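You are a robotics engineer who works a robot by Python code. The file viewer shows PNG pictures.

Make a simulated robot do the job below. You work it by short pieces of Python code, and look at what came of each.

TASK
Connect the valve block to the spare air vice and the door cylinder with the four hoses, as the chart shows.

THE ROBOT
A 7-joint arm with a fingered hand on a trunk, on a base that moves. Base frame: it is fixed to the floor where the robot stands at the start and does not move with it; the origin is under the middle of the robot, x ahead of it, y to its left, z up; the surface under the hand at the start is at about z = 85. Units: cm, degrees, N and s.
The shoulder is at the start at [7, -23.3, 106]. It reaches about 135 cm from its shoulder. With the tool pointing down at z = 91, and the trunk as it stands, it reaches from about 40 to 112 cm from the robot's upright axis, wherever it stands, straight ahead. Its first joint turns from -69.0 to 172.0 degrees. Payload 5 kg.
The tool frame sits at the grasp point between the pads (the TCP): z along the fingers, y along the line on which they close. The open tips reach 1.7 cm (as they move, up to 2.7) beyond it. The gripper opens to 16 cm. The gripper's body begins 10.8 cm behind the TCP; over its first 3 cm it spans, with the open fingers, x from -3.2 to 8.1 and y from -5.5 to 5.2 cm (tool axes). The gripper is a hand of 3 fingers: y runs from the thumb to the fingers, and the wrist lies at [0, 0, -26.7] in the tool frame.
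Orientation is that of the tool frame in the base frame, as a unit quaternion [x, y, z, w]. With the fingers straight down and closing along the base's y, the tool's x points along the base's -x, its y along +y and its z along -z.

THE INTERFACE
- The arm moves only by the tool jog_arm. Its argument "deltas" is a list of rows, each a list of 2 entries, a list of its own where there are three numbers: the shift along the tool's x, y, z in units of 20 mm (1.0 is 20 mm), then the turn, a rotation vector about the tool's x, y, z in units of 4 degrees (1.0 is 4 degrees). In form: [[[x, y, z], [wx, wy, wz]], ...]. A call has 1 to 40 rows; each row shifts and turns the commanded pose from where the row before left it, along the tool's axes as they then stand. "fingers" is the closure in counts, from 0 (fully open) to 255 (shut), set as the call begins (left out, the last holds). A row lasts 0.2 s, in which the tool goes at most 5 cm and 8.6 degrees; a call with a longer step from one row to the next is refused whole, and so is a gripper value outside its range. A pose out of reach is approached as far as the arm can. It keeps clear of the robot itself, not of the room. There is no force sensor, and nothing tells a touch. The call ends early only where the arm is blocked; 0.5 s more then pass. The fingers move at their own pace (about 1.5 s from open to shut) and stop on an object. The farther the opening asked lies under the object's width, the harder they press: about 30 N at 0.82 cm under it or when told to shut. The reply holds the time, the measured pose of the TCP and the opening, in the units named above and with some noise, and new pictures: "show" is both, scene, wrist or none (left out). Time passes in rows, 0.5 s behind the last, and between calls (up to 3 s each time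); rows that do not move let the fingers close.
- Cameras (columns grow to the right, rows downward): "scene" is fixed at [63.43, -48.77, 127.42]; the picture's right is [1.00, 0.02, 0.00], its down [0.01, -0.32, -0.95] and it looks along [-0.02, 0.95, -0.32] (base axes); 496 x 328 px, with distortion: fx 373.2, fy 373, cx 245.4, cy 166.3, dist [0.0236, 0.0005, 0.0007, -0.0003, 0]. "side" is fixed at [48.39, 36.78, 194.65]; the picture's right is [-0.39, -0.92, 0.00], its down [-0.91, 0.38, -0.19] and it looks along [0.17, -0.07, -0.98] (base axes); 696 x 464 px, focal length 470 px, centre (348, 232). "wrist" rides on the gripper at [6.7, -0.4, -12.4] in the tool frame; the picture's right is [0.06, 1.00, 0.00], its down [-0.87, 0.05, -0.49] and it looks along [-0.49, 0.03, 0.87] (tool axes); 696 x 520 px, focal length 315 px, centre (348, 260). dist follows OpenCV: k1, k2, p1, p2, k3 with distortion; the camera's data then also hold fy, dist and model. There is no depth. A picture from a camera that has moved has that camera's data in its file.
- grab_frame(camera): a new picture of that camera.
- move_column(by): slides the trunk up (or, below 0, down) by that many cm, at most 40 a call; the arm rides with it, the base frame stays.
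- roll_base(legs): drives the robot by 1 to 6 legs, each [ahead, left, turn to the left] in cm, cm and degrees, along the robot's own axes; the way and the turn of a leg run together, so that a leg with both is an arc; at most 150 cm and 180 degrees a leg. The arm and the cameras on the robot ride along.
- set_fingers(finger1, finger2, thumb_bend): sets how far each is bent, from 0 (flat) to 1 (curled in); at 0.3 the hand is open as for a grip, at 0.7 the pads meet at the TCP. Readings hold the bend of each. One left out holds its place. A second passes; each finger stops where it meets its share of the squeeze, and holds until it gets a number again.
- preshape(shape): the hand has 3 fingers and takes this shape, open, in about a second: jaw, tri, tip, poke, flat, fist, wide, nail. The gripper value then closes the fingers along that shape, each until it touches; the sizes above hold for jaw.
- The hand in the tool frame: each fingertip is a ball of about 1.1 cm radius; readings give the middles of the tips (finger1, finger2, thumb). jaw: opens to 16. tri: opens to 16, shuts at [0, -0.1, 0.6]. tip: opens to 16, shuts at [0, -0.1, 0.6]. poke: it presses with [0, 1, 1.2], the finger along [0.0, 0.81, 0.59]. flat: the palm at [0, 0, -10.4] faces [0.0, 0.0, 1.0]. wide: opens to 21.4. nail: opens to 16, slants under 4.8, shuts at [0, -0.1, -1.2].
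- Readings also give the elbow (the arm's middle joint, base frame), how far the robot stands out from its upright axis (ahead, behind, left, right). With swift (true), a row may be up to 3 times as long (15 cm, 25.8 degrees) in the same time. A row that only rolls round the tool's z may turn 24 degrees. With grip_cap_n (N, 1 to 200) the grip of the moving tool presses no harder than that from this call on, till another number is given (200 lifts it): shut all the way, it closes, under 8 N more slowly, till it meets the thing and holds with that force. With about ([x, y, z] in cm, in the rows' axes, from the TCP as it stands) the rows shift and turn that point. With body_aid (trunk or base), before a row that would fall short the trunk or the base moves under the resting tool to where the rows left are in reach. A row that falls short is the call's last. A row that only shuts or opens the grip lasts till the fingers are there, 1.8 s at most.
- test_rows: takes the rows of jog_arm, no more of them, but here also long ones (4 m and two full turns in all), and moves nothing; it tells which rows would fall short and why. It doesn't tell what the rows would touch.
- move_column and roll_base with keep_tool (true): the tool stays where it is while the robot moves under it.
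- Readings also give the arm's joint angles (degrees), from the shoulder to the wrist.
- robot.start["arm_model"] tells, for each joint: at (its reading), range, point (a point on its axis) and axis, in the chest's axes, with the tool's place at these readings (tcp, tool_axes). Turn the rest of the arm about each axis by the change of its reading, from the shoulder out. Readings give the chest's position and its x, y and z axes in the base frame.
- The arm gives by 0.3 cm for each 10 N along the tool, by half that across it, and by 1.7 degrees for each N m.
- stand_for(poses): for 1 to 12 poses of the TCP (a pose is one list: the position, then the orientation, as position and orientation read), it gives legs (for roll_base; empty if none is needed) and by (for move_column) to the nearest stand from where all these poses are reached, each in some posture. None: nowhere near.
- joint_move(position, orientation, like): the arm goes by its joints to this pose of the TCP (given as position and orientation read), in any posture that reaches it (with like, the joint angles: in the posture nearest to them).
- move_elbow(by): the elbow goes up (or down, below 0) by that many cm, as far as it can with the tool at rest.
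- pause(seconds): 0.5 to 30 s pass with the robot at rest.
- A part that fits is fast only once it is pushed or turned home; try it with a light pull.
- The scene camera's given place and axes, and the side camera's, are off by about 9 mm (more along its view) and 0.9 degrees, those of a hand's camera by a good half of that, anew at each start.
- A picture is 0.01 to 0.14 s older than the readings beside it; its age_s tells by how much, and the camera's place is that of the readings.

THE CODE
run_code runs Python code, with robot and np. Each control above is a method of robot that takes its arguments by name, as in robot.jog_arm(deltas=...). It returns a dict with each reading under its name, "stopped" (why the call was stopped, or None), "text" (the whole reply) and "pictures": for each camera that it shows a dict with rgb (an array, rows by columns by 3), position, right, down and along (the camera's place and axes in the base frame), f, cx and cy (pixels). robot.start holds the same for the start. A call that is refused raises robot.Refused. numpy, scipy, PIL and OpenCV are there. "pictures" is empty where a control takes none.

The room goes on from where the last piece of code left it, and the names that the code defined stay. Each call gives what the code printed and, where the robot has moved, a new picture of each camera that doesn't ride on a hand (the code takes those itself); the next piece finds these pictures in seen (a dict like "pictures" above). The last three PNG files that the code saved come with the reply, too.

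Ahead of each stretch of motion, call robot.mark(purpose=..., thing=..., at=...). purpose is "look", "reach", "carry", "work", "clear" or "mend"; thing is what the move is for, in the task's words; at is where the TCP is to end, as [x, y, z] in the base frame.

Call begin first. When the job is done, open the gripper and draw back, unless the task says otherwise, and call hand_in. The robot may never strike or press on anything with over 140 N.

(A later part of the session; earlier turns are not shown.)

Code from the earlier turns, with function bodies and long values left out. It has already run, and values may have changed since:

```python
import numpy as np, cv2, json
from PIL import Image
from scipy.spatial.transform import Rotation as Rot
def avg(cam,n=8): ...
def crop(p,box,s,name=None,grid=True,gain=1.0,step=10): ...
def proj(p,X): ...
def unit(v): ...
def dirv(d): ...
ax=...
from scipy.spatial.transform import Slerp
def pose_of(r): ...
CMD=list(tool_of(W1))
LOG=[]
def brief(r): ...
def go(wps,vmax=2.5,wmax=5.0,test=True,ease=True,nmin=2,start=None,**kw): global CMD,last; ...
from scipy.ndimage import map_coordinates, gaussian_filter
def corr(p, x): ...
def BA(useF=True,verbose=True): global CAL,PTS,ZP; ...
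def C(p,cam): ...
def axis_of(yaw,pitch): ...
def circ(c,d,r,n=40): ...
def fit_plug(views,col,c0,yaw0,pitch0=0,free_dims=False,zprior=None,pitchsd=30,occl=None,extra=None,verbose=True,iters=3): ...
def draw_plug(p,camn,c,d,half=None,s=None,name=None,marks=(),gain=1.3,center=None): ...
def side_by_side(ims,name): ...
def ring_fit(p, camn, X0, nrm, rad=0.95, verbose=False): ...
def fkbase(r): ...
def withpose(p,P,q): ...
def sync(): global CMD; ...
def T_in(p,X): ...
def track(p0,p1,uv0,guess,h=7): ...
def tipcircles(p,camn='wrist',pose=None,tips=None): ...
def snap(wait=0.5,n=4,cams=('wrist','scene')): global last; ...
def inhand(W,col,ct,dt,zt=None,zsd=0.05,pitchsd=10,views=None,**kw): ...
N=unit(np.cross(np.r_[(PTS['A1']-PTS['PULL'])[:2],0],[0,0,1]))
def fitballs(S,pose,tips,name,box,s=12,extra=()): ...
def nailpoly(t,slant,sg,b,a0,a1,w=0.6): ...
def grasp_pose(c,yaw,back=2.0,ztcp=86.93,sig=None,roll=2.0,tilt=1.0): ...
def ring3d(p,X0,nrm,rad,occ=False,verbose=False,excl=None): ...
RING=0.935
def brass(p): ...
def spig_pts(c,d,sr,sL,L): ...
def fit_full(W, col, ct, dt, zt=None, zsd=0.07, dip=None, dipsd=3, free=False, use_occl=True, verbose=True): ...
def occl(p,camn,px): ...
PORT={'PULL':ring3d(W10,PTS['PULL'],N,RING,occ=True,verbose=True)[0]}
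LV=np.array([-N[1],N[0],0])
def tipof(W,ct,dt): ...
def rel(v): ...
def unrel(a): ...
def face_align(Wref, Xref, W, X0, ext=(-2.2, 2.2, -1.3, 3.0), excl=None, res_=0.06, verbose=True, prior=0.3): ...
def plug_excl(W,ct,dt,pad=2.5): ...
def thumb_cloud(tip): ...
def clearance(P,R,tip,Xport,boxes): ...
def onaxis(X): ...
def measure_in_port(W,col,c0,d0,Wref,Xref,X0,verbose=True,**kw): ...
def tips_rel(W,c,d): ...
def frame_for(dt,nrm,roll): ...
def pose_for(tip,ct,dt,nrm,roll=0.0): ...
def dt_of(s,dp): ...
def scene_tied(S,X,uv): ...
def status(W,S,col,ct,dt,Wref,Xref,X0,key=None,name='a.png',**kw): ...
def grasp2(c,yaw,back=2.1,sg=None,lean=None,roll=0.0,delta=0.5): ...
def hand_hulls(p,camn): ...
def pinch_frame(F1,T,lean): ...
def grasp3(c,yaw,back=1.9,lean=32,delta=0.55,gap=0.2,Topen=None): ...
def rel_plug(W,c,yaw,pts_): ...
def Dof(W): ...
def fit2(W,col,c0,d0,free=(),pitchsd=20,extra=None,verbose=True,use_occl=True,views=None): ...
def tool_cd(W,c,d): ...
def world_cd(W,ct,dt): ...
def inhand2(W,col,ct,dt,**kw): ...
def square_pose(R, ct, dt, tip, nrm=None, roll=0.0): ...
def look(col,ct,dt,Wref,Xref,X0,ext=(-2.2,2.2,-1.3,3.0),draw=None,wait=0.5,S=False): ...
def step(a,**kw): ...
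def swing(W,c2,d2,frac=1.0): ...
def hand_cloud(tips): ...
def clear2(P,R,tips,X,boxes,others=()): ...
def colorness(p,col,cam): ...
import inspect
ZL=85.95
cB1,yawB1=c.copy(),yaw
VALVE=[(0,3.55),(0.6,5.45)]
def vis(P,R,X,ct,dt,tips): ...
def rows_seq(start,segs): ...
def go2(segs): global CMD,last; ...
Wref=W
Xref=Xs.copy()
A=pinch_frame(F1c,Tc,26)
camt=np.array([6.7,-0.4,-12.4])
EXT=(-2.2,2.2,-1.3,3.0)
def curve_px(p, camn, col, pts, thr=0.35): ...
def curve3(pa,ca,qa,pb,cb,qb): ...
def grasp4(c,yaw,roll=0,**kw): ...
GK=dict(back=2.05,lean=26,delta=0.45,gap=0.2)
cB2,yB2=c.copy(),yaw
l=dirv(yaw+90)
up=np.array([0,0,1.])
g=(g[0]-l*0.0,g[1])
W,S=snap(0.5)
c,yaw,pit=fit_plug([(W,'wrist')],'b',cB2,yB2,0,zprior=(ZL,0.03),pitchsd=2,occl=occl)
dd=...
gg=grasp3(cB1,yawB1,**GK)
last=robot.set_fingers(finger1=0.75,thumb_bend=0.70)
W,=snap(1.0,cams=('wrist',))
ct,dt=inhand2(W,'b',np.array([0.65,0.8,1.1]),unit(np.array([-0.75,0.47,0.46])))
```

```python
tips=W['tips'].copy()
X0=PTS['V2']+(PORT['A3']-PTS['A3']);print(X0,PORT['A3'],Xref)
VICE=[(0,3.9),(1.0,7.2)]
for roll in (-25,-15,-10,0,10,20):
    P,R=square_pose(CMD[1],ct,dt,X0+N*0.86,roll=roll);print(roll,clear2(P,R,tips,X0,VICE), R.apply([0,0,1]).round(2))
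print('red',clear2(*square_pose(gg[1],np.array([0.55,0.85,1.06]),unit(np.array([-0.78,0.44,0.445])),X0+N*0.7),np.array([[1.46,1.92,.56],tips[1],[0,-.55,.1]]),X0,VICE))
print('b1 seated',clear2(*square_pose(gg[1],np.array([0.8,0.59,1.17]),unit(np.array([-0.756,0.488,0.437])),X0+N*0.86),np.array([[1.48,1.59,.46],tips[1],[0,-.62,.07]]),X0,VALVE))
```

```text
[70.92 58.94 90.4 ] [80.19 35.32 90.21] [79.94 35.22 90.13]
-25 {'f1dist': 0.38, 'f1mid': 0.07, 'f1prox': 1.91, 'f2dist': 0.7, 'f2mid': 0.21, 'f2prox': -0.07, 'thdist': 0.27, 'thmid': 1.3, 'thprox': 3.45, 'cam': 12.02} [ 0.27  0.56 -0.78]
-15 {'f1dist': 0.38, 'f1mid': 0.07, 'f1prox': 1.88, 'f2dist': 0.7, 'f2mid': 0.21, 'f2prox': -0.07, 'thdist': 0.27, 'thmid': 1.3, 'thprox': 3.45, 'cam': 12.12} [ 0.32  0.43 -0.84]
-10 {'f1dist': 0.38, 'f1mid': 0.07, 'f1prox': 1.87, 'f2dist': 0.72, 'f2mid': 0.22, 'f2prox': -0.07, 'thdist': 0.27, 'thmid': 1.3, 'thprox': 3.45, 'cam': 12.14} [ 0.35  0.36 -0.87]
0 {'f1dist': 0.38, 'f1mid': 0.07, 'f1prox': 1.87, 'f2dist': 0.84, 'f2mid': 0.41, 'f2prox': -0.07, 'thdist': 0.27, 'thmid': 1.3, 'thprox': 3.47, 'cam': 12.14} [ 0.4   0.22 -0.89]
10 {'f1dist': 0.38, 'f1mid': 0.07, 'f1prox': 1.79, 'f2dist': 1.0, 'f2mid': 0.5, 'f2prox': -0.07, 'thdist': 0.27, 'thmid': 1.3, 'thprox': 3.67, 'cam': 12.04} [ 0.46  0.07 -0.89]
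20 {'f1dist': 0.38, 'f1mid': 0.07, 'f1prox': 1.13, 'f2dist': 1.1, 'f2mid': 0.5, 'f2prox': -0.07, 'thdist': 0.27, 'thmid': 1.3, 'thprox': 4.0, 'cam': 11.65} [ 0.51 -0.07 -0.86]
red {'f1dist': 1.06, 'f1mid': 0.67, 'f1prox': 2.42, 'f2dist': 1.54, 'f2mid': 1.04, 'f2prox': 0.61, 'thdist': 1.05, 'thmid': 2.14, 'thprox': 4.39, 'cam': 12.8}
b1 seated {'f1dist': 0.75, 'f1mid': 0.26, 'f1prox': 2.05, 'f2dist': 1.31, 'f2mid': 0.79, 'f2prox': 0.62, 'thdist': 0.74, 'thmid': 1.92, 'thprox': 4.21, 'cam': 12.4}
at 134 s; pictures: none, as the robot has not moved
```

```python
cn=np.array([67.0,36.5,ZL]);yn=66.0
gs=grasp4(cn,yn,4,**GK);ctt=ct+0.15*unit(ct-camt)
Pset=gs[0].copy();Pset[2]=ZL-gs[1].apply(ctt)[2]-0.05
print(Pset,gs[0],gs[1].apply(dt))
robot.mark(purpose='mend',thing='blue plug, set down clear of the other hose for a new grip',at=Pset.round(1).tolist())
P0,R0=CMD
go2([([(P0+[0,0,1.3],R0)],dict(vmax=0.65,ease=False)),
     ([(P0+[-1.8,2.0,2.0],R0),(Pset+[0,-1.0,1.3],gs[1]),(Pset+[0,0,0.6],gs[1])],dict(vmax=1.6,wmax=4.5,ease=False)),
     ([(Pset,gs[1])],dict(vmax=0.35,ease=False))])
W,=snap(0.5,cams=('wrist',))
c2,d2=inhand2(W,'b',ct,dt);print(world_cd(W,c2,d2))
Image.fromarray(W['rgb']).save('w.png')
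draw_plug(W,'wrist',*world_cd(W,c2,d2),name='a.png',gain=1.5,half=90);
```

```text
[67.62 36.19 86.88] [67.62 36.19 86.8 ] [ 0.3   0.95 -0.01]
t 136.2 pos [67.61, 36.14, 87.12] w 1.48 bend [0.66, 1.0, 0.74] tips [[1.46, 1.82, 0.51], [-1.43, -2.43, -5.24], [-0.01, -0.6, 0.0]] q [88.6, 46.1, -110.5, 112.2, -43.0, -2.3, 33.1] stopped None
   rows 11 err [-0.01 -0.05  0.24] [ 0.21 -0.16  0.2 ]
  in tool [1.14 0.63 0.88] dir [-0.802, 0.422, 0.423] | world yaw-N 52.1 pitch 1.5 | pinch along 0.06 up 0.66 skew 1.1 D 2.88
(array([66.33, 36.28, 86.21]), array([0.3 , 0.95, 0.03]))
at 137 s; pictures: scene, side, w.png, a.png
```

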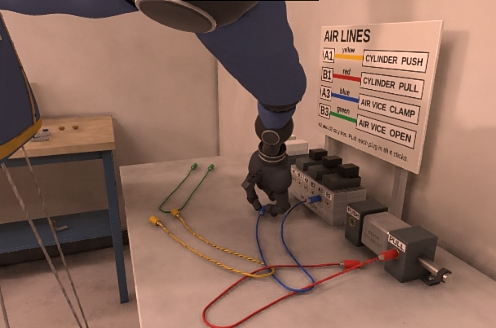

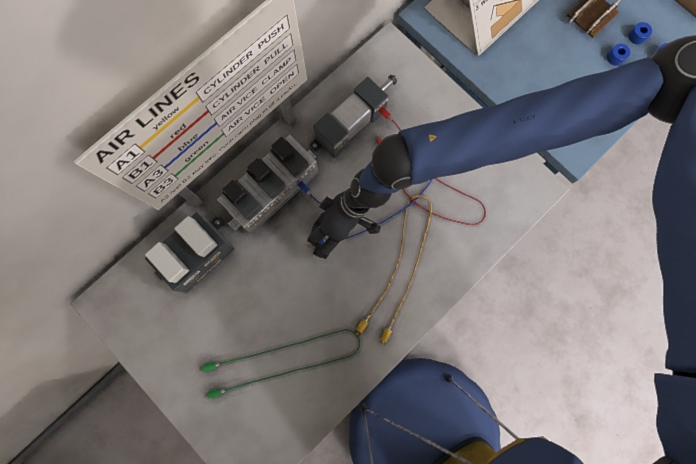

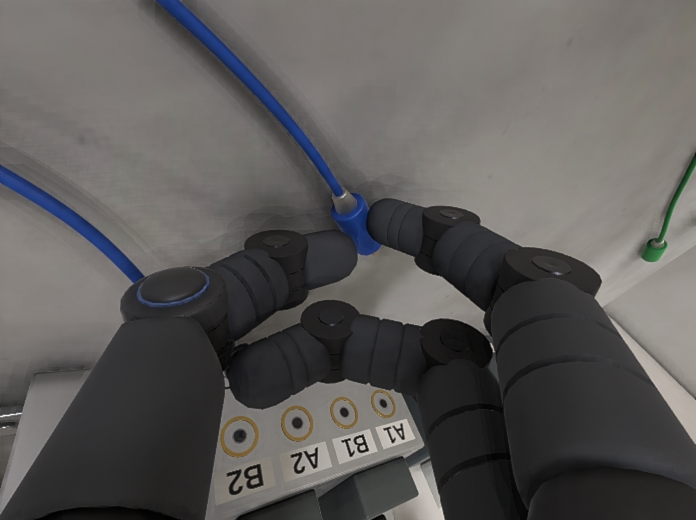

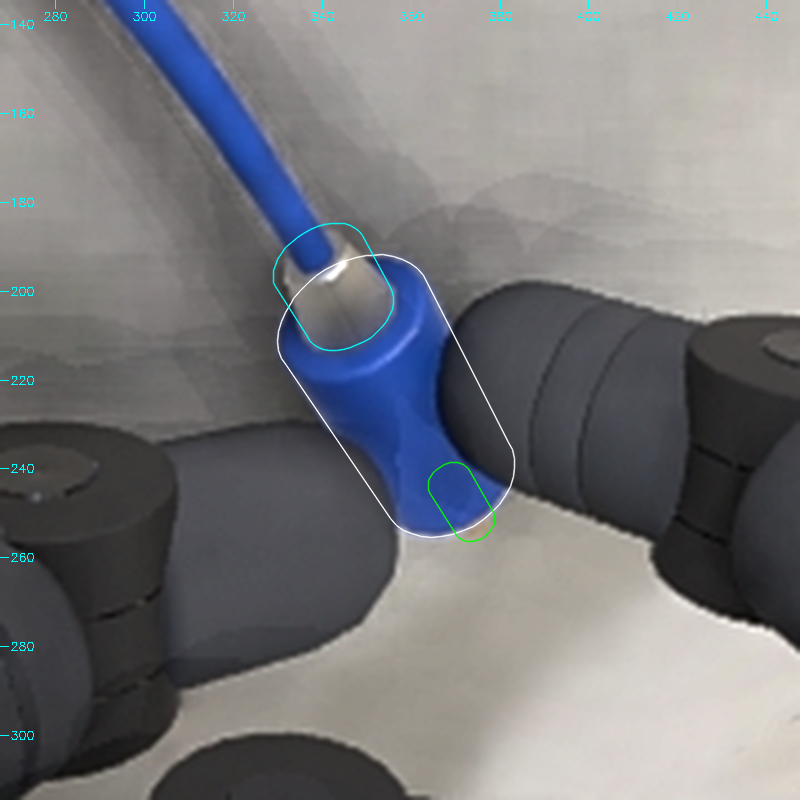

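```python
last=robot.set_fingers(finger1=0.625,thumb_bend=0.64);brief(last)
W,S=snap(0,n=6)
print('lag',CMD[0]-pose_of(last)[0])
c,yaw,pit=fit_plug([(W,'wrist')],'b',np.r_[world_cd(W,c2,d2)[0][:2],86.05],72,0,zprior=(86.05,0.03),pitchsd=2,occl=occl)
fit_plug([(W,'wrist')],'b',c,yaw,0,pitchsd=1.5,occl=occl);fit2(W,'b',c,dirv(yaw),pitchsd=1.5)
print(rel_plug(W,c,yaw,W['tips']))
draw_plug(W,'wrist',c,axis_of(yaw,pit),name='a.png',gain=1.5,half=90);
```

```text
t 138.0 pos [67.6, 36.15, 87.12] w 3.05 bend [0.62, 1.0, 0.65] tips [[1.46, 2.71, 0.54], [-1.55, -2.52, -5.23], [-0.04, -1.46, -0.34]] q [88.6, 46.1, -110.5, 112.2, -43.0, -2.3, 33.1] stopped None
lag [ 0.02  0.04 -0.24]
plug c [66.37 36.4  86.04] yaw 76.0 pitch -0.9 r 0.765 L 2.860 off [0.09] sd [0.01 0.03 0.03 0.16 0.53] rms 0.19
plug c [66.39 36.46 85.98] yaw 76.1 pitch -0.4 r 0.765 L 2.860 off [0.16] sd [0.02 0.06 0.06 0.16 0.66] rms 0.19
  plug [66.32 36.21 86.21] yaw 76.5 pitch -1.2 dims  off -0.20 sd [0.01 0.04 0.03 0.13 0.27] rms 0.19
[array([0.42, 1.85, 1.1 ]), array([-2.3 , -4.83,  5.29]), array([-0.75, -2.51,  0.88])]
at 138 s; pictures: scene, side, a.png
```

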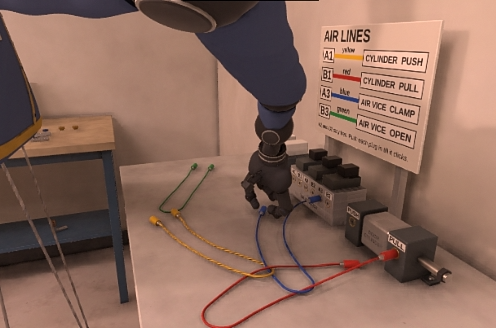

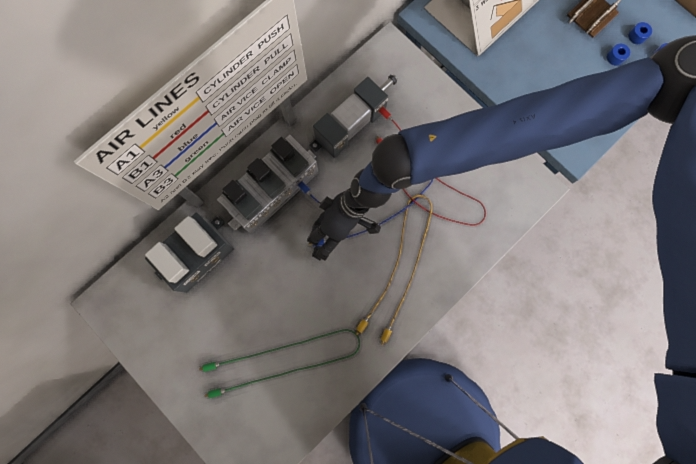

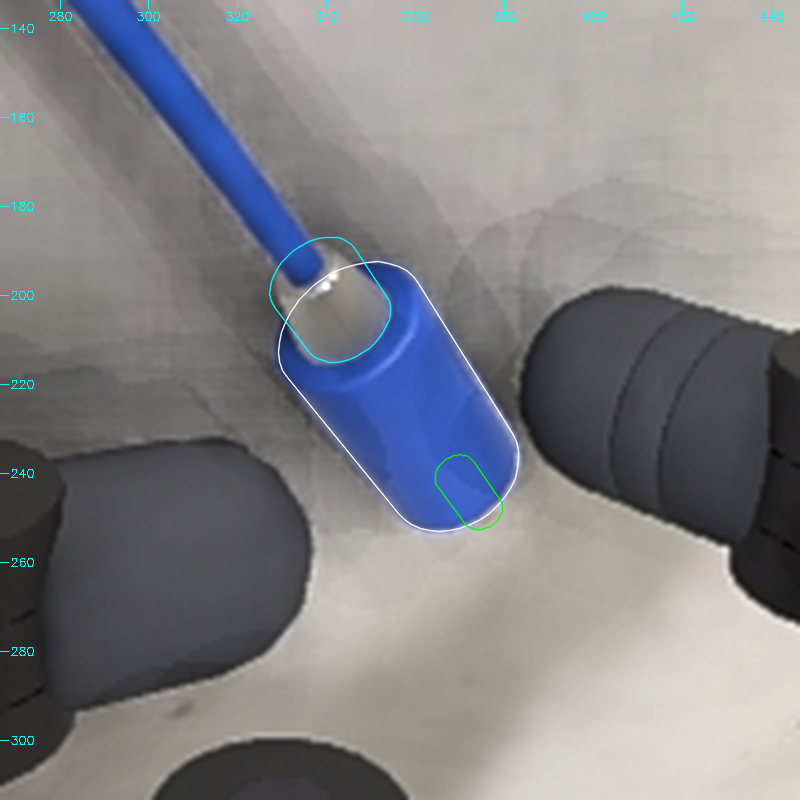

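```python
sync()
c,yaw,pit=fit_plug([(W,'wrist')],'b',c,yaw,0,zprior=(86.0,0.02),pitchsd=1.5,occl=occl)
g=grasp4(c,yaw,3,**GK);g=(g[0]+[0,0,-0.12]-dirv(yaw)*0.05,g[1])
robot.mark(purpose='mend',thing='blue plug, new grip',at=g[0].round(1).tolist())
go([g],vmax=0.4,wmax=3.5,ease=False)
W,=snap(0.5,cams=('wrist',))
c,yaw,pit=fit_plug([(W,'wrist')],'b',c,yaw,0,zprior=(86.0,0.02),pitchsd=1.5,occl=occl)
fit_plug([(W,'wrist')],'b',c,yaw,0,pitchsd=1.5,occl=occl)
print(rel_plug(W,c,yaw,W['tips']),'lag',CMD[0]-pose_of(last)[0]);brief(last)
draw_plug(W,'wrist',c,axis_of(yaw,pit),name='a.png',gain=1.5,half=90);
```

```text
plug c [66.39 36.44 86.  ] yaw 76.1 pitch -0.5 r 0.765 L 2.860 off [0.14] sd [0.01 0.02 0.02 0.16 0.51] rms 0.19
t 139.0 pos [66.93, 36.23, 86.63] w 2.99 bend [0.62, 1.0, 0.65] tips [[1.46, 2.71, 0.54], [-1.55, -2.52, -5.23], [-0.03, -1.52, -0.19]] q [88.9, 44.9, -111.0, 109.4, -44.1, 4.7, 24.0] stopped None
   err [-0.12  0.03 -0.08] [ 0.15  0.09 -0.13]
plug c [66.36 36.37 85.98] yaw 76.2 pitch -1.0 r 0.764 L 2.860 off [-0.11] sd [0.01 0.02 0.02 0.15 0.49] rms 0.32
plug c [66.41 36.64 85.73] yaw 76.0 pitch 0.8 r 0.765 L 2.860 off [0.18] sd [0.01 0.07 0.06 0.16 0.67] rms 0.33
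[array([-0.13,  2.51,  0.74]), array([-1.69, -4.62,  4.79]), array([-0.51, -1.99,  0.27])] lag [ 0.1  -0.05  0.08]
t 139.5 pos [66.95, 36.25, 86.63] w 2.99 bend [0.62, 1.0, 0.65] tips [[1.46, 2.71, 0.54], [-1.55, -2.52, -5.23], [-0.03, -1.52, -0.19]] q [89.0, 44.9, -111.0, 109.4, -44.1, 4.7, 24.0] stopped None
at 140 s; pictures: scene, side, a.png
```

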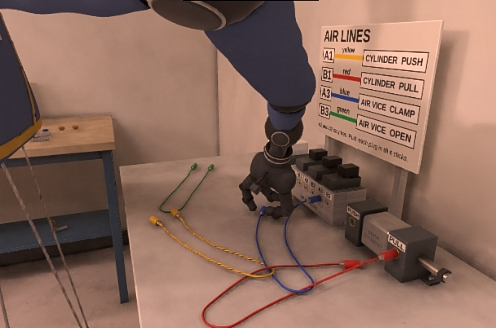

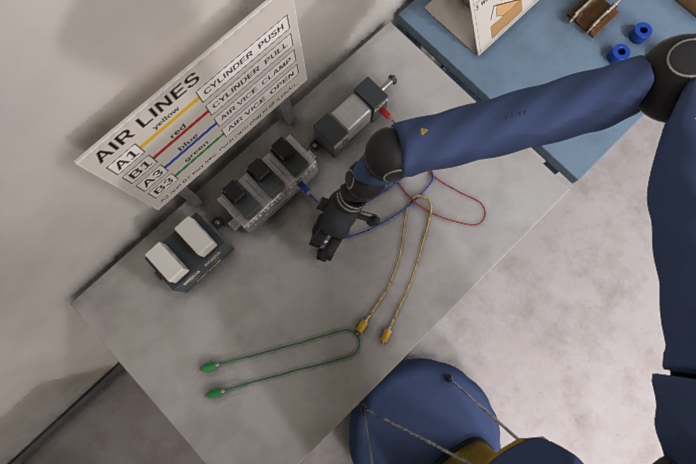

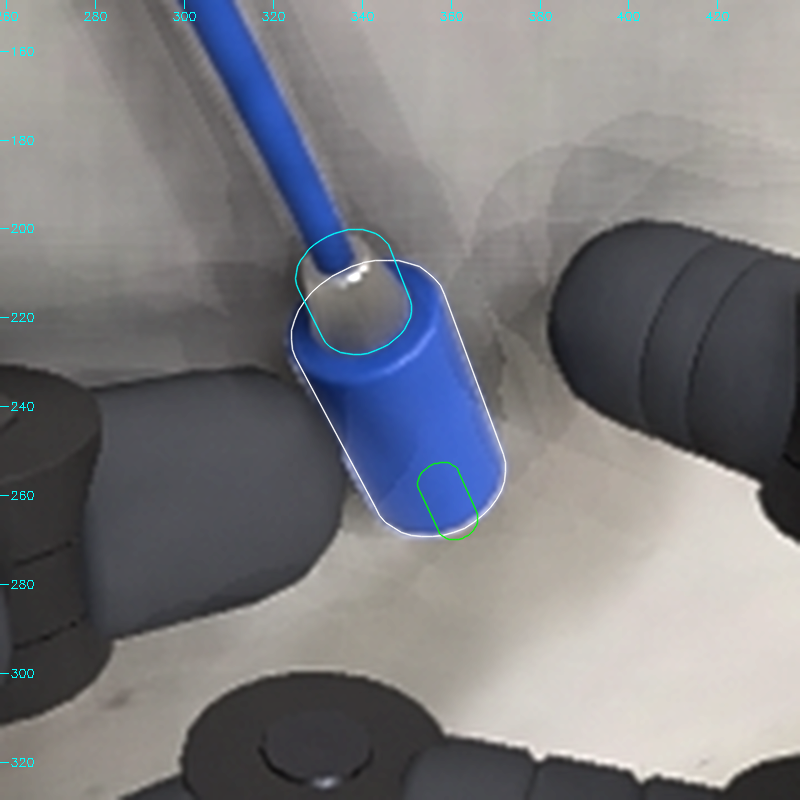

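```python
last=robot.set_fingers(finger1=0.675);brief(last)
last=robot.set_fingers(finger1=0.75,thumb_bend=0.70);brief(last)
W,=snap(1.0,cams=('wrist',));brief(last)
ct,dt=inhand2(W,'b',np.array([0.6,0.8,1.0]),unit(np.array([-0.75,0.47,0.46])))
print(world_cd(W,ct,dt),'lag',CMD[0]-pose_of(last)[0])
draw_plug(W,'wrist',*world_cd(W,ct,dt),name='a.png',gain=1.5,half=90)
tips=W['tips'].copy()
for roll in (-10,0,10):
    P,R=square_pose(CMD[1],ct,dt,X0+N*0.86,roll=roll);print(roll,clear2(P,R,tips,X0,VICE), R.apply([0,0,1]).round(2))
```

```text
t 140.8 pos [66.83, 36.3, 86.75] w 1.93 bend [0.68, 1.0, 0.65] tips [[1.47, 1.55, 0.62], [-1.55, -2.52, -5.23], [-0.03, -1.52, -0.19]] q [89.0, 44.9, -110.9, 109.3, -44.2, 5.0, 24.1] stopped None
t 141.9 pos [66.89, 36.41, 86.69] w 1.59 bend [0.68, 1.0, 0.68] tips [[1.49, 1.52, 0.38], [-1.55, -2.52, -5.23], [0.04, -0.94, -0.31]] q [88.9, 44.9, -111.0, 109.3, -44.1, 4.7, 24.0] stopped None
t 142.9 pos [66.89, 36.41, 86.69] w 1.59 bend [0.68, 1.0, 0.68] tips [[1.49, 1.52, 0.38], [-1.55, -2.52, -5.23], [0.04, -0.94, -0.31]] q [88.9, 44.9, -111.0, 109.3, -44.1, 4.7, 24.0] stopped None
  in tool [0.61 0.51 0.63] dir [-0.786, 0.437, 0.437] | world yaw-N 63.2 pitch 0.9 | pinch along -0.48 up 0.39 skew 4.7 D 2.94
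(array([66.05, 36.53, 86.14]), array([0.11, 0.99, 0.02])) lag [ 0.16 -0.21  0.02]
-10 {'f1dist': 0.78, 'f1mid': 0.37, 'f1prox': 1.93, 'f2dist': 0.94, 'f2mid': 0.44, 'f2prox': 0.02, 'thdist': 0.85, 'thmid': 1.92, 'thprox': 3.86, 'cam': 12.15} [ 0.3   0.44 -0.85]
0 {'f1dist': 0.78, 'f1mid': 0.37, 'f1prox': 1.93, 'f2dist': 0.95, 'f2mid': 0.45, 'f2prox': 0.02, 'thdist': 0.85, 'thmid': 1.92, 'thprox': 3.86, 'cam': 12.17} [ 0.35  0.3  -0.89]
10 {'f1dist': 0.78, 'f1mid': 0.37, 'f1prox': 1.93, 'f2dist': 1.0, 'f2mid': 0.51, 'f2prox': 0.02, 'thdist': 0.85, 'thmid': 1.92, 'thprox': 3.88, 'cam': 12.1} [ 0.41  0.15 -0.9 ]
at 143 s; pictures: scene, side, a.png
```

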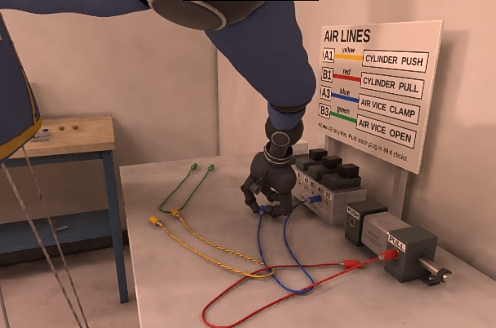

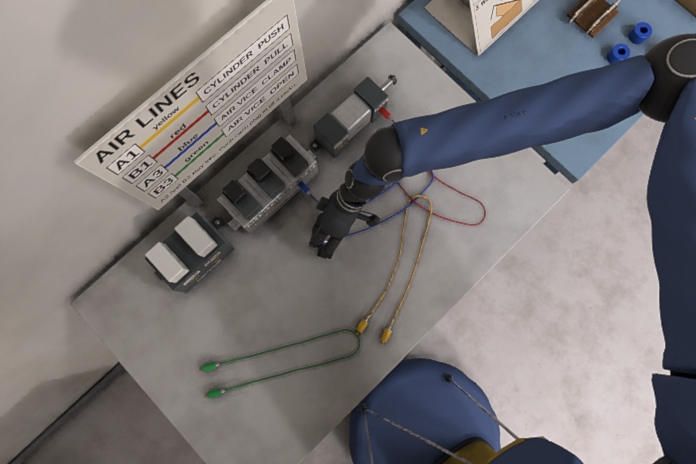

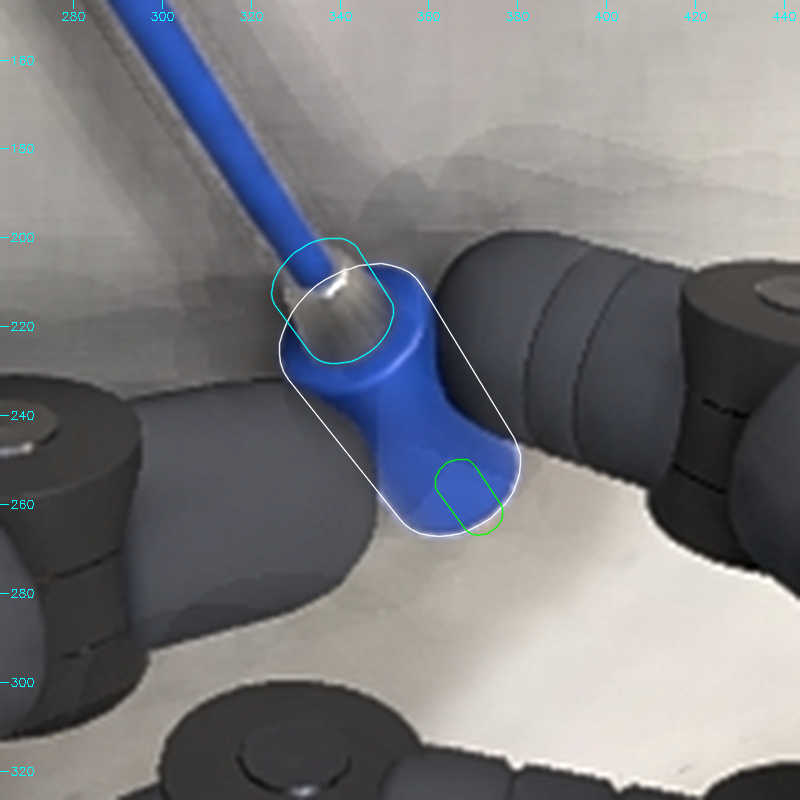

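```python
X0=np.array([70.8,58.8,90.25])
ctg=ct+0.2*unit(ct-camt)+[0,0.15,0.1]
Pa,Ra=square_pose(CMD[1],ctg,dt,X0+unrel([-1.7,0,-0.5]))
robot.mark(purpose='carry',thing='blue hose plug to air vice port CLAMP',at=square_pose(CMD[1],ctg,dt,X0+N*0.8)[0].round(1).tolist())
P0,R0=CMD;sl=Slerp([0,1],Rot.concatenate([R0,Ra]))
go2([([(P0+[0,0,1.4],R0)],dict(vmax=0.7,ease=False)),
     ([(P0+[-0.3,3,2.8],sl(0.05)),(Pa+unrel([-4,-7,0]),sl(0.6)),(Pa+unrel([-1.8,-1.0,0]),sl(0.95)),(Pa,Ra)],dict(vmax=1.6,wmax=4.5))])
W,S=snap(0.5)
c2,d2=inhand2(W,'b',ctg,dt)
Image.fromarray(W['rgb']).save('w.png')
Xs,Xr,rr=ring3d(W,X0,N,RING,occ=True,verbose=True,excl=plug_excl(W,c2,d2,pad=3))
print(rel(Xs-X0),rel(Xs-tipof(W,c2,d2)))
draw_plug(W,'wrist',*world_cd(W,c2,d2),marks=[circ(Xs,N,0.29),circ(Xs,N,RING)],half=80,name='a.png',gain=1.5);
```

```text
t 147.7 pos [66.95, 56.4, 90.43] w 1.61 bend [0.68, 1.0, 0.68] tips [[1.49, 1.52, 0.38], [-1.55, -2.52, -5.23], [0.06, -0.96, -0.34]] q [88.9, 19.5, -104.4, 109.4, -62.2, -30.6, 109.6] stopped None
   rows 22 err [-0.2   0.03 -0.03] [ 0.11 -0.14  0.09]
  in tool [0.56 0.49 0.72] dir [-0.794, 0.444, 0.415] | world yaw-N -0.1 pitch 1.6 | pinch along -0.55 up 0.48 skew 5.2 D 2.95
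  ring uv [393.54 282.99] r 0.916 n 69 mad 0.002 X [70.97 59.23 90.09]
[ 0.32  0.35 -0.16] [2.39 0.39 0.24]
at 148 s; pictures: scene, side, w.png, a.png
```

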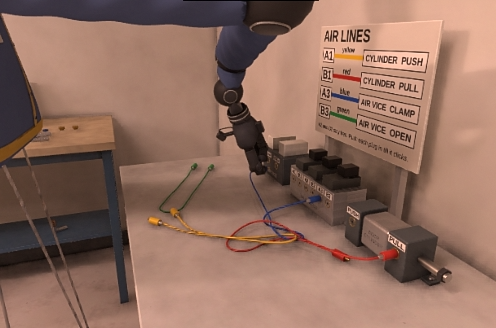

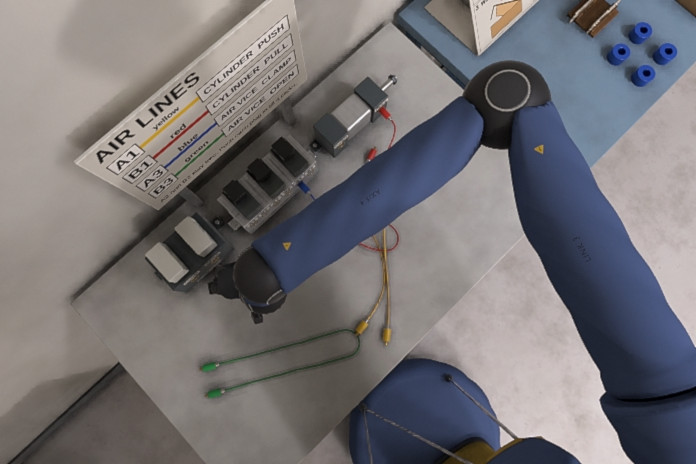

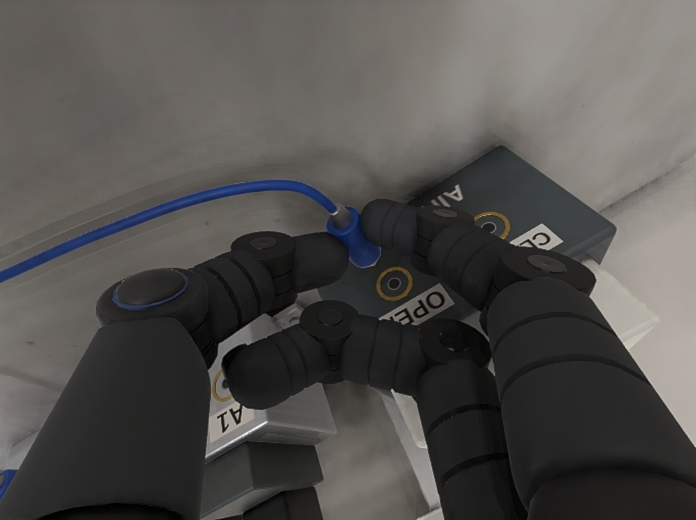

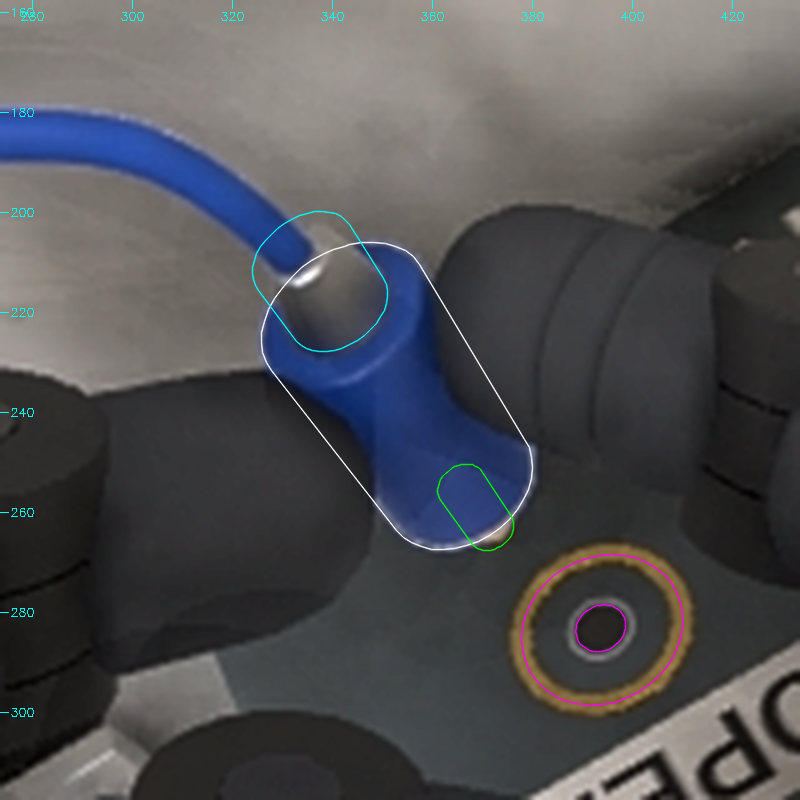

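```python
WV2=W;XV2=Xs.copy();WV2['excl']=plug_excl(W,c2,d2,pad=4);PORT['OPEN']=XV2
S=avg('scene',10);D=avg('side',6)
crop(S,[210,160,400,290],6,'s.png',gain=1.3)
crop(D,[290,100,430,360],4,'d.png',gain=1.2)
X1=ring3d(W,XV2+LV*6.3,N,RING,occ=True,verbose=True)[0];print(rel(X1-XV2))
crop(W,[400,150,620,300],4.5,'w.png',gain=1.6,step=20);
```

```text
ring uv [488.12 227.15] r 0.929 n 50 mad 0.003 X [68.95 64.86 90.04]
[ 0.09  5.97 -0.05]
at 148 s; pictures: s.png, d.png, w.png
```

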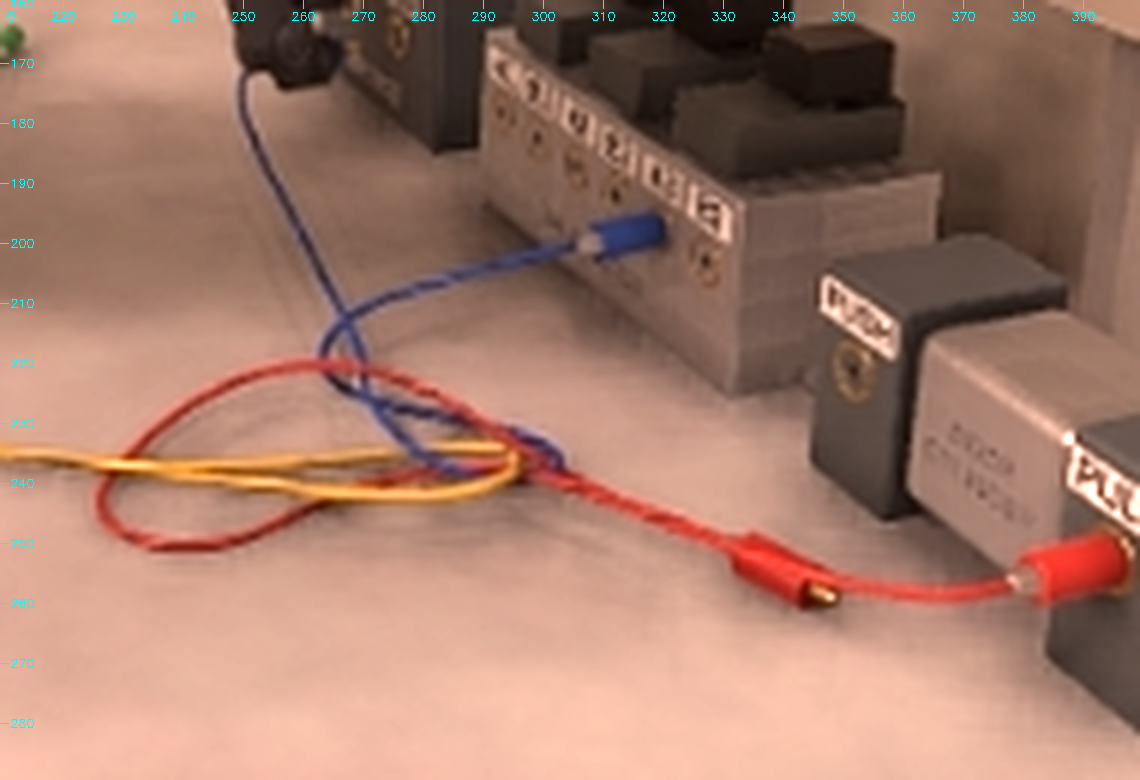

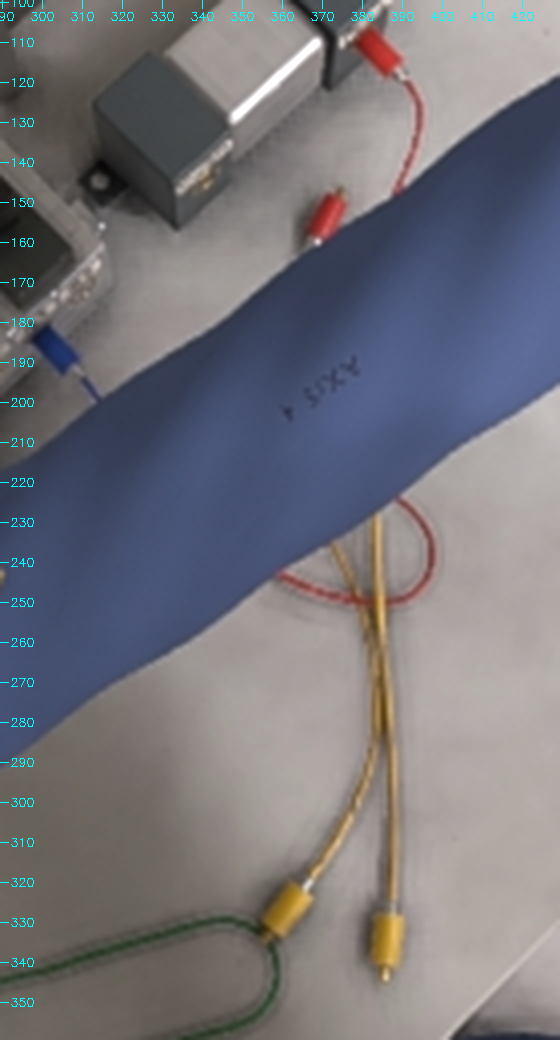

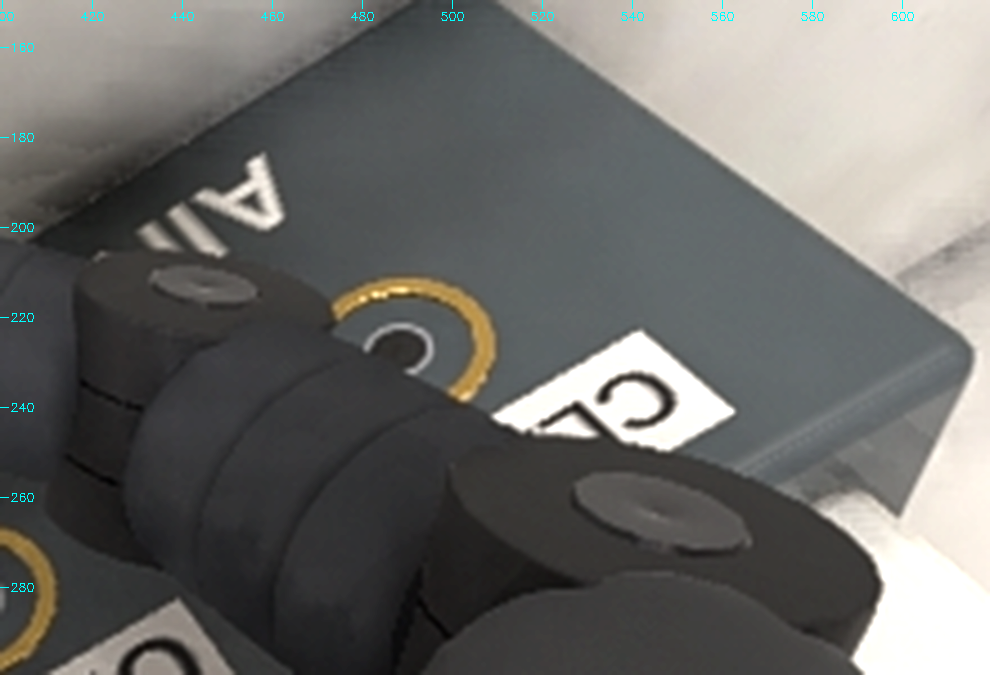

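```python
ct,dt=c2.copy(),d2.copy()
Pn,Rn=swing(W,ct,dt)
e=rel(X1-tipof(W,ct,dt))
go([(Pn+unrel(e-[1.7,1.5,0.35]),Rn),(Pn+unrel(e-[1.0,0,0.35]),Rn)],vmax=1.1)
W,S=snap(0.5)
c2,d2=inhand2(W,'b',ct,dt)
Image.fromarray(W['rgb']).save('w.png')
Xs,Xr,rr=ring3d(W,X1,N,RING,occ=True,verbose=True,excl=plug_excl(W,c2,d2,pad=3))
print(rel(Xs-X1),rel(Xs-tipof(W,c2,d2)))
draw_plug(W,'wrist',*world_cd(W,c2,d2),marks=[circ(Xs,N,0.29),circ(Xs,N,RING)],half=70,name='a.png',gain=1.8)
S=avg('scene',16)
draw_plug(S,'scene',*world_cd(W,c2,d2),marks=[circ(Xs,N,RING)],half=18,name='s.png',gain=1.9);
```

```text
t 150.1 pos [66.06, 62.98, 90.37] w 1.61 bend [0.68, 1.0, 0.68] tips [[1.49, 1.52, 0.38], [-1.55, -2.52, -5.23], [0.06, -0.96, -0.34]] q [88.7, 12.5, -103.7, 102.7, -63.3, -27.4, 111.0] stopped None
   err [-0.24  0.13  0.01] [ 0.35  0.06 -0.04]
  in tool [0.56 0.49 0.73] dir [-0.794, 0.443, 0.417] | world yaw-N -0.1 pitch -0.2 | pinch along -0.56 up 0.49 skew 5.1 D 2.95
  ring uv [378.76 277.67] r 0.953 n 69 mad 0.006 X [68.7  64.78 90.24]
[-0.27  0.01  0.2 ] [ 0.74 -0.08  0.48]
at 151 s; pictures: scene, side, w.png, a.png, s.png
```

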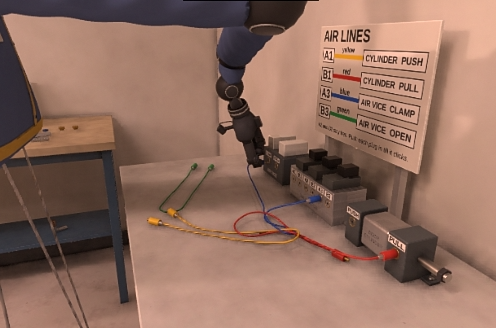

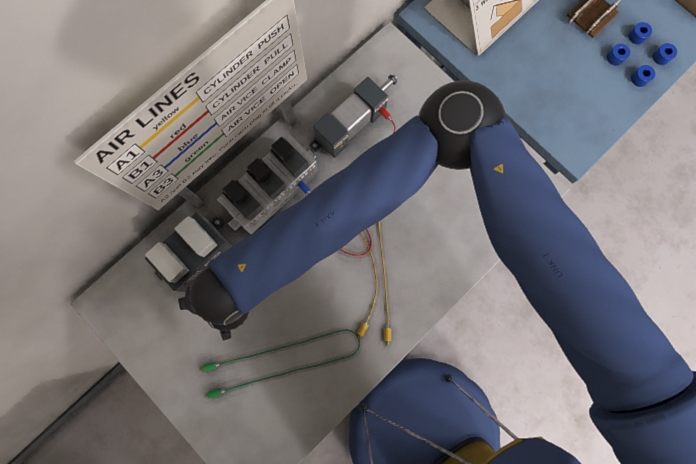

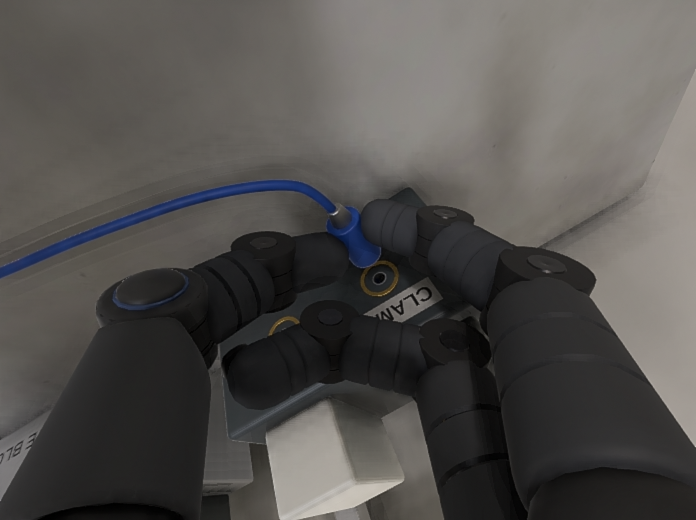

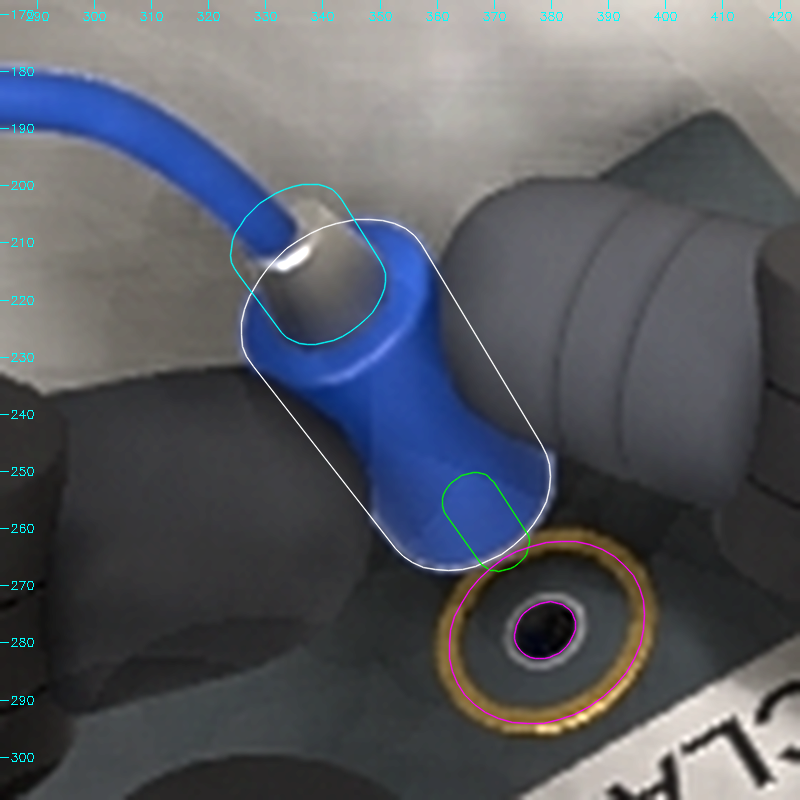

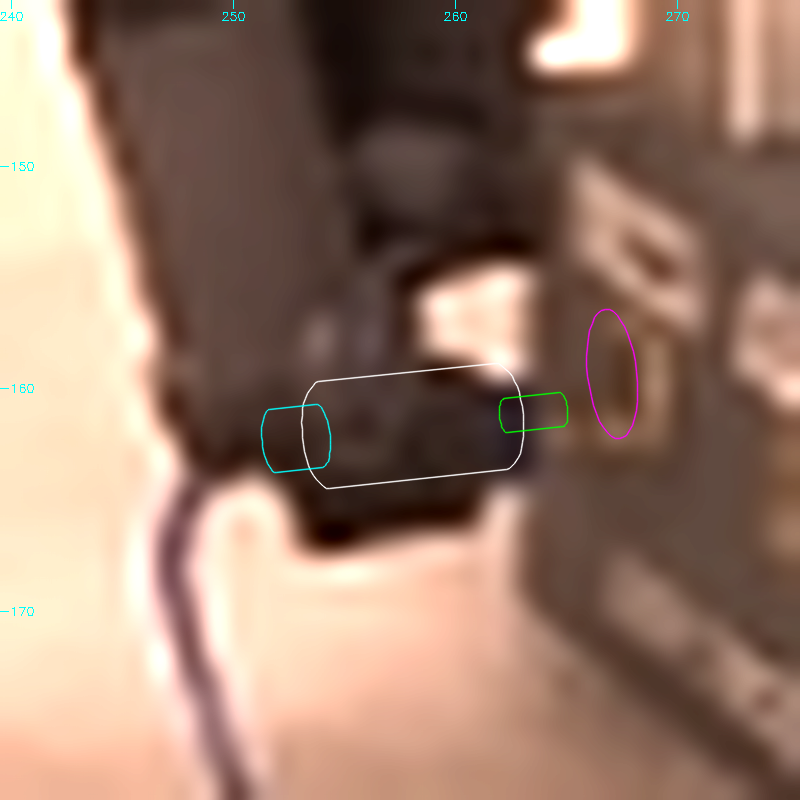

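```python
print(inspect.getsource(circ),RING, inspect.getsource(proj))
import matplotlib;matplotlib.use('Agg');import matplotlib.pyplot as plt
fig,ax=plt.subplots(1,3,figsize=(15,5))
def prof(p,X,ax,ex):
    cam=C(p,'wrist');im=p['rgb'].astype(float);cm=(im[...,0]+im[...,1])/2-im[...,2];g=im.mean(2);s=np.linspace(0,1.4,71);Y=[];G=[]
    for t in np.linspace(0,2*np.pi,72,endpoint=False):
        q=proj(cam,X+np.outer(s,np.cos(t)*LV+np.sin(t)*np.array([0,0,1.])))
        if ex(q).any() or occl(p,'wrist',q).any(): continue
        Y.append(map_coordinates(cm,[q[:,1],q[:,0]],order=1));G.append(map_coordinates(g,[q[:,1],q[:,0]],order=1))
    ax.plot(s,np.mean(Y,0),'y',s,np.mean(G,0),'k');ax.grid();ax.set_title(str(len(Y)))
prof(W,Xs,ax[0],plug_excl(W,c2,d2,pad=2));prof(WV2,XV2,ax[1],WV2['excl']);prof(Wref,Xref,ax[2],Wref['excl'])
plt.savefig('p.png',dpi=70)
print(np.linalg.norm(circ(Xs,N,RING)-Xs,axis=1)[:3])
```

```text
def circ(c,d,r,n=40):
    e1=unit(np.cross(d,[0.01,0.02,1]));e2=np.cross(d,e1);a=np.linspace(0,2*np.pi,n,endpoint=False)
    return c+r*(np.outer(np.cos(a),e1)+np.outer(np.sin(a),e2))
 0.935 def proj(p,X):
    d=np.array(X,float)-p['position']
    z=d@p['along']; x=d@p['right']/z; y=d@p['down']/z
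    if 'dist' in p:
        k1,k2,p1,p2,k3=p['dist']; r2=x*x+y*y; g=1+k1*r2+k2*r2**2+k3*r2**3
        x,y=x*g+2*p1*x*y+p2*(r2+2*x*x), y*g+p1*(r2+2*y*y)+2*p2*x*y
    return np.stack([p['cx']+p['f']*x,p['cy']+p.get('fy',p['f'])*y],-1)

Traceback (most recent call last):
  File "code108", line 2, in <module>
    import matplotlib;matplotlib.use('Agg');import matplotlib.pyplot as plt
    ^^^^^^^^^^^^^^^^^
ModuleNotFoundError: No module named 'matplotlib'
at 151 s; pictures: none, as the robot has not moved
```

```python
def prof(p,X,ex):
    cam=C(p,'wrist');im=p['rgb'].astype(float);cm=(im[...,0]+im[...,1])/2-im[...,2];g=im.mean(2);s=np.linspace(0,1.4,71);Y=[];G=[]
    for t in np.linspace(0,2*np.pi,72,endpoint=False):
        q=proj(cam,X+np.outer(s,np.cos(t)*LV+np.sin(t)*np.array([0,0,1.])))
        if ex(q).any() or occl(p,'wrist',q).any(): continue
        Y.append(map_coordinates(cm,[q[:,1],q[:,0]],order=1));G.append(map_coordinates(g,[q[:,1],q[:,0]],order=1))
    return s,np.mean(Y,0),np.mean(G,0),len(Y)
for nm,a in [('V1',(W,Xs,plug_excl(W,c2,d2,pad=2))),('V2',(WV2,XV2,WV2['excl'])),('A3',(Wref,Xref,Wref['excl']))]:
    s,Y,G,n=prof(*a);print(nm,n)
    print(' s',np.round(s[36:60],2).tolist());print(' Y',np.round(Y[36:60]).astype(int).tolist());print(' G',np.round(G[36:60]).astype(int).tolist());print(' hole',np.round(G[8:26]).astype(int).tolist())
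print(proj(C(W,'wrist'),circ(Xs,N,RING)).min(0),proj(C(W,'wrist'),circ(Xs,N,RING)).max(0))
print(W['rgb'][277,357:402].tolist())
```

```text
V1 42
 s [0.72, 0.74, 0.76, 0.78, 0.8, 0.82, 0.84, 0.86, 0.88, 0.9, 0.92, 0.94, 0.96, 0.98, 1.0, 1.02, 1.04, 1.06, 1.08, 1.1, 1.12, 1.14, 1.16, 1.18]
 Y [1, 3, 6, 10, 15, 20, 25, 29, 33, 36, 38, 39, 38, 36, 33, 28, 23, 17, 12, 8, 4, 2, 0, -1]
 G [34, 33, 33, 35, 38, 43, 49, 53, 55, 55, 55, 58, 62, 67, 67, 59, 48, 39, 33, 31, 30, 30, 31, 32]
 hole [8, 8, 8, 8, 10, 15, 25, 38, 51, 60, 62, 58, 49, 41, 36, 35, 34, 34]
V2 53
 s [0.72, 0.74, 0.76, 0.78, 0.8, 0.82, 0.84, 0.86, 0.88, 0.9, 0.92, 0.94, 0.96, 0.98, 1.0, 1.02, 1.04, 1.06, 1.08, 1.1, 1.12, 1.14, 1.16, 1.18]
 Y [3, 6, 9, 13, 18, 24, 29, 34, 38, 41, 43, 43, 42, 39, 36, 31, 26, 21, 16, 11, 8, 5, 2, 1]
 G [35, 35, 35, 37, 41, 48, 56, 63, 67, 67, 67, 67, 68, 68, 67, 62, 54, 46, 40, 36, 34, 34, 34, 35]
 hole [24, 24, 23, 23, 24, 27, 34, 44, 55, 63, 65, 62, 54, 46, 41, 38, 37, 37]
A3 35
 s [0.72, 0.74, 0.76, 0.78, 0.8, 0.82, 0.84, 0.86, 0.88, 0.9, 0.92, 0.94, 0.96, 0.98, 1.0, 1.02, 1.04, 1.06, 1.08, 1.1, 1.12, 1.14, 1.16, 1.18]
 Y [3, 4, 6, 10, 14, 19, 24, 30, 34, 38, 40, 41, 39, 37, 32, 27, 22, 16, 12, 8, 5, 3, 2, 2]
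 G [100, 100, 100, 97, 93, 86, 79, 74, 71, 69, 69, 69, 71, 73, 75, 78, 82, 89, 95, 99, 100, 100, 100, 100]
 hole [15, 15, 14, 14, 14, 18, 25, 35, 49, 63, 75, 82, 89, 94, 98, 101, 101, 101]
[362.   262.09] [396.27 294.09]
[[24, 26, 26], [24, 25, 25], [24, 23, 20], [34, 29, 18], [68, 57, 37], [68, 54, 27], [66, 54, 27], [51, 42, 24], [30, 26, 17], [30, 30, 28], [28, 29, 29], [23, 25, 26], [25, 27, 27], [27, 28, 29], [28, 29, 30], [42, 43, 44], [64, 64, 64], [28, 27, 28], [14, 13, 14], [14, 15, 16], [14, 14, 15], [12, 12, 13], [8, 8, 8], [5, 5, 5], [10, 9, 9], [11, 10, 9], [10, 9, 9], [23, 22, 23], [72, 72, 74], [57, 58, 60], [37, 38, 41], [36, 38, 41], [37, 40, 42], [37, 40, 42], [38, 41, 42], [37, 40, 40], [40, 40, 34], [61, 54, 38], [78, 66, 40], [80, 64, 35], [74, 61, 35], [50, 42, 27], [38, 36, 32], [35, 36, 36], [34, 36, 37]]
at 151 s; pictures: none, as the robot has not moved
```

```python
Wref=W;Wref['excl']=plug_excl(W,c2,d2,pad=4);rayw=unit(Xs-C(W,'wrist')['position']);Xref=Xs+0.1*rayw
ct,dt=c2.copy(),d2.copy()
e=rel(Xref-tipof(W,ct,dt));print(e)
step(e-[0.38,0,0],vmax=0.35)
W,X,c2,d2=look('b',ct,dt,Wref,Xref,Xref,ext=EXT,draw='a.png')
Xr=ring3d(W,X,N,RING,occ=True,verbose=True,excl=plug_excl(W,c2,d2,pad=3))[0];print(rel(Xr-tipof(W,ct,dt)))
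print('lag',rel(CMD[0]-pose_of(last)[0]))
```

```text
[ 0.83 -0.09  0.43]
t 151.6 pos [66.52, 63.03, 90.71] w 1.61 bend [0.68, 1.0, 0.68] tips [[1.49, 1.52, 0.38], [-1.55, -2.52, -5.23], [0.06, -0.96, -0.34]] q [88.9, 12.7, -103.4, 102.5, -63.3, -27.0, 110.6] stopped None
   err [-0.23  0.1  -0.08] [ 0.35  0.06 -0.04]
  in tool [0.56 0.49 0.72] dir [-0.792, 0.445, 0.418] | world yaw-N 0.1 pitch -0.3 | pinch along -0.55 up 0.48 skew 5.3 D 2.95
  tips [1.49, 1.52, 0.38] [0.06, -0.96, -0.34] slip along -0.01 | port-tip old grasp [0.43 0.08 0.02] now [0.43 0.07 0.02]
  ring uv [376.03 267.04] r 0.929 n 43 mad 0.005 X [68.91 64.89 90.03]
[ 0.51  0.08 -0.02]
lag [ 0.16 -0.18  0.1 ]
at 152 s; pictures: scene, side, a.png
```

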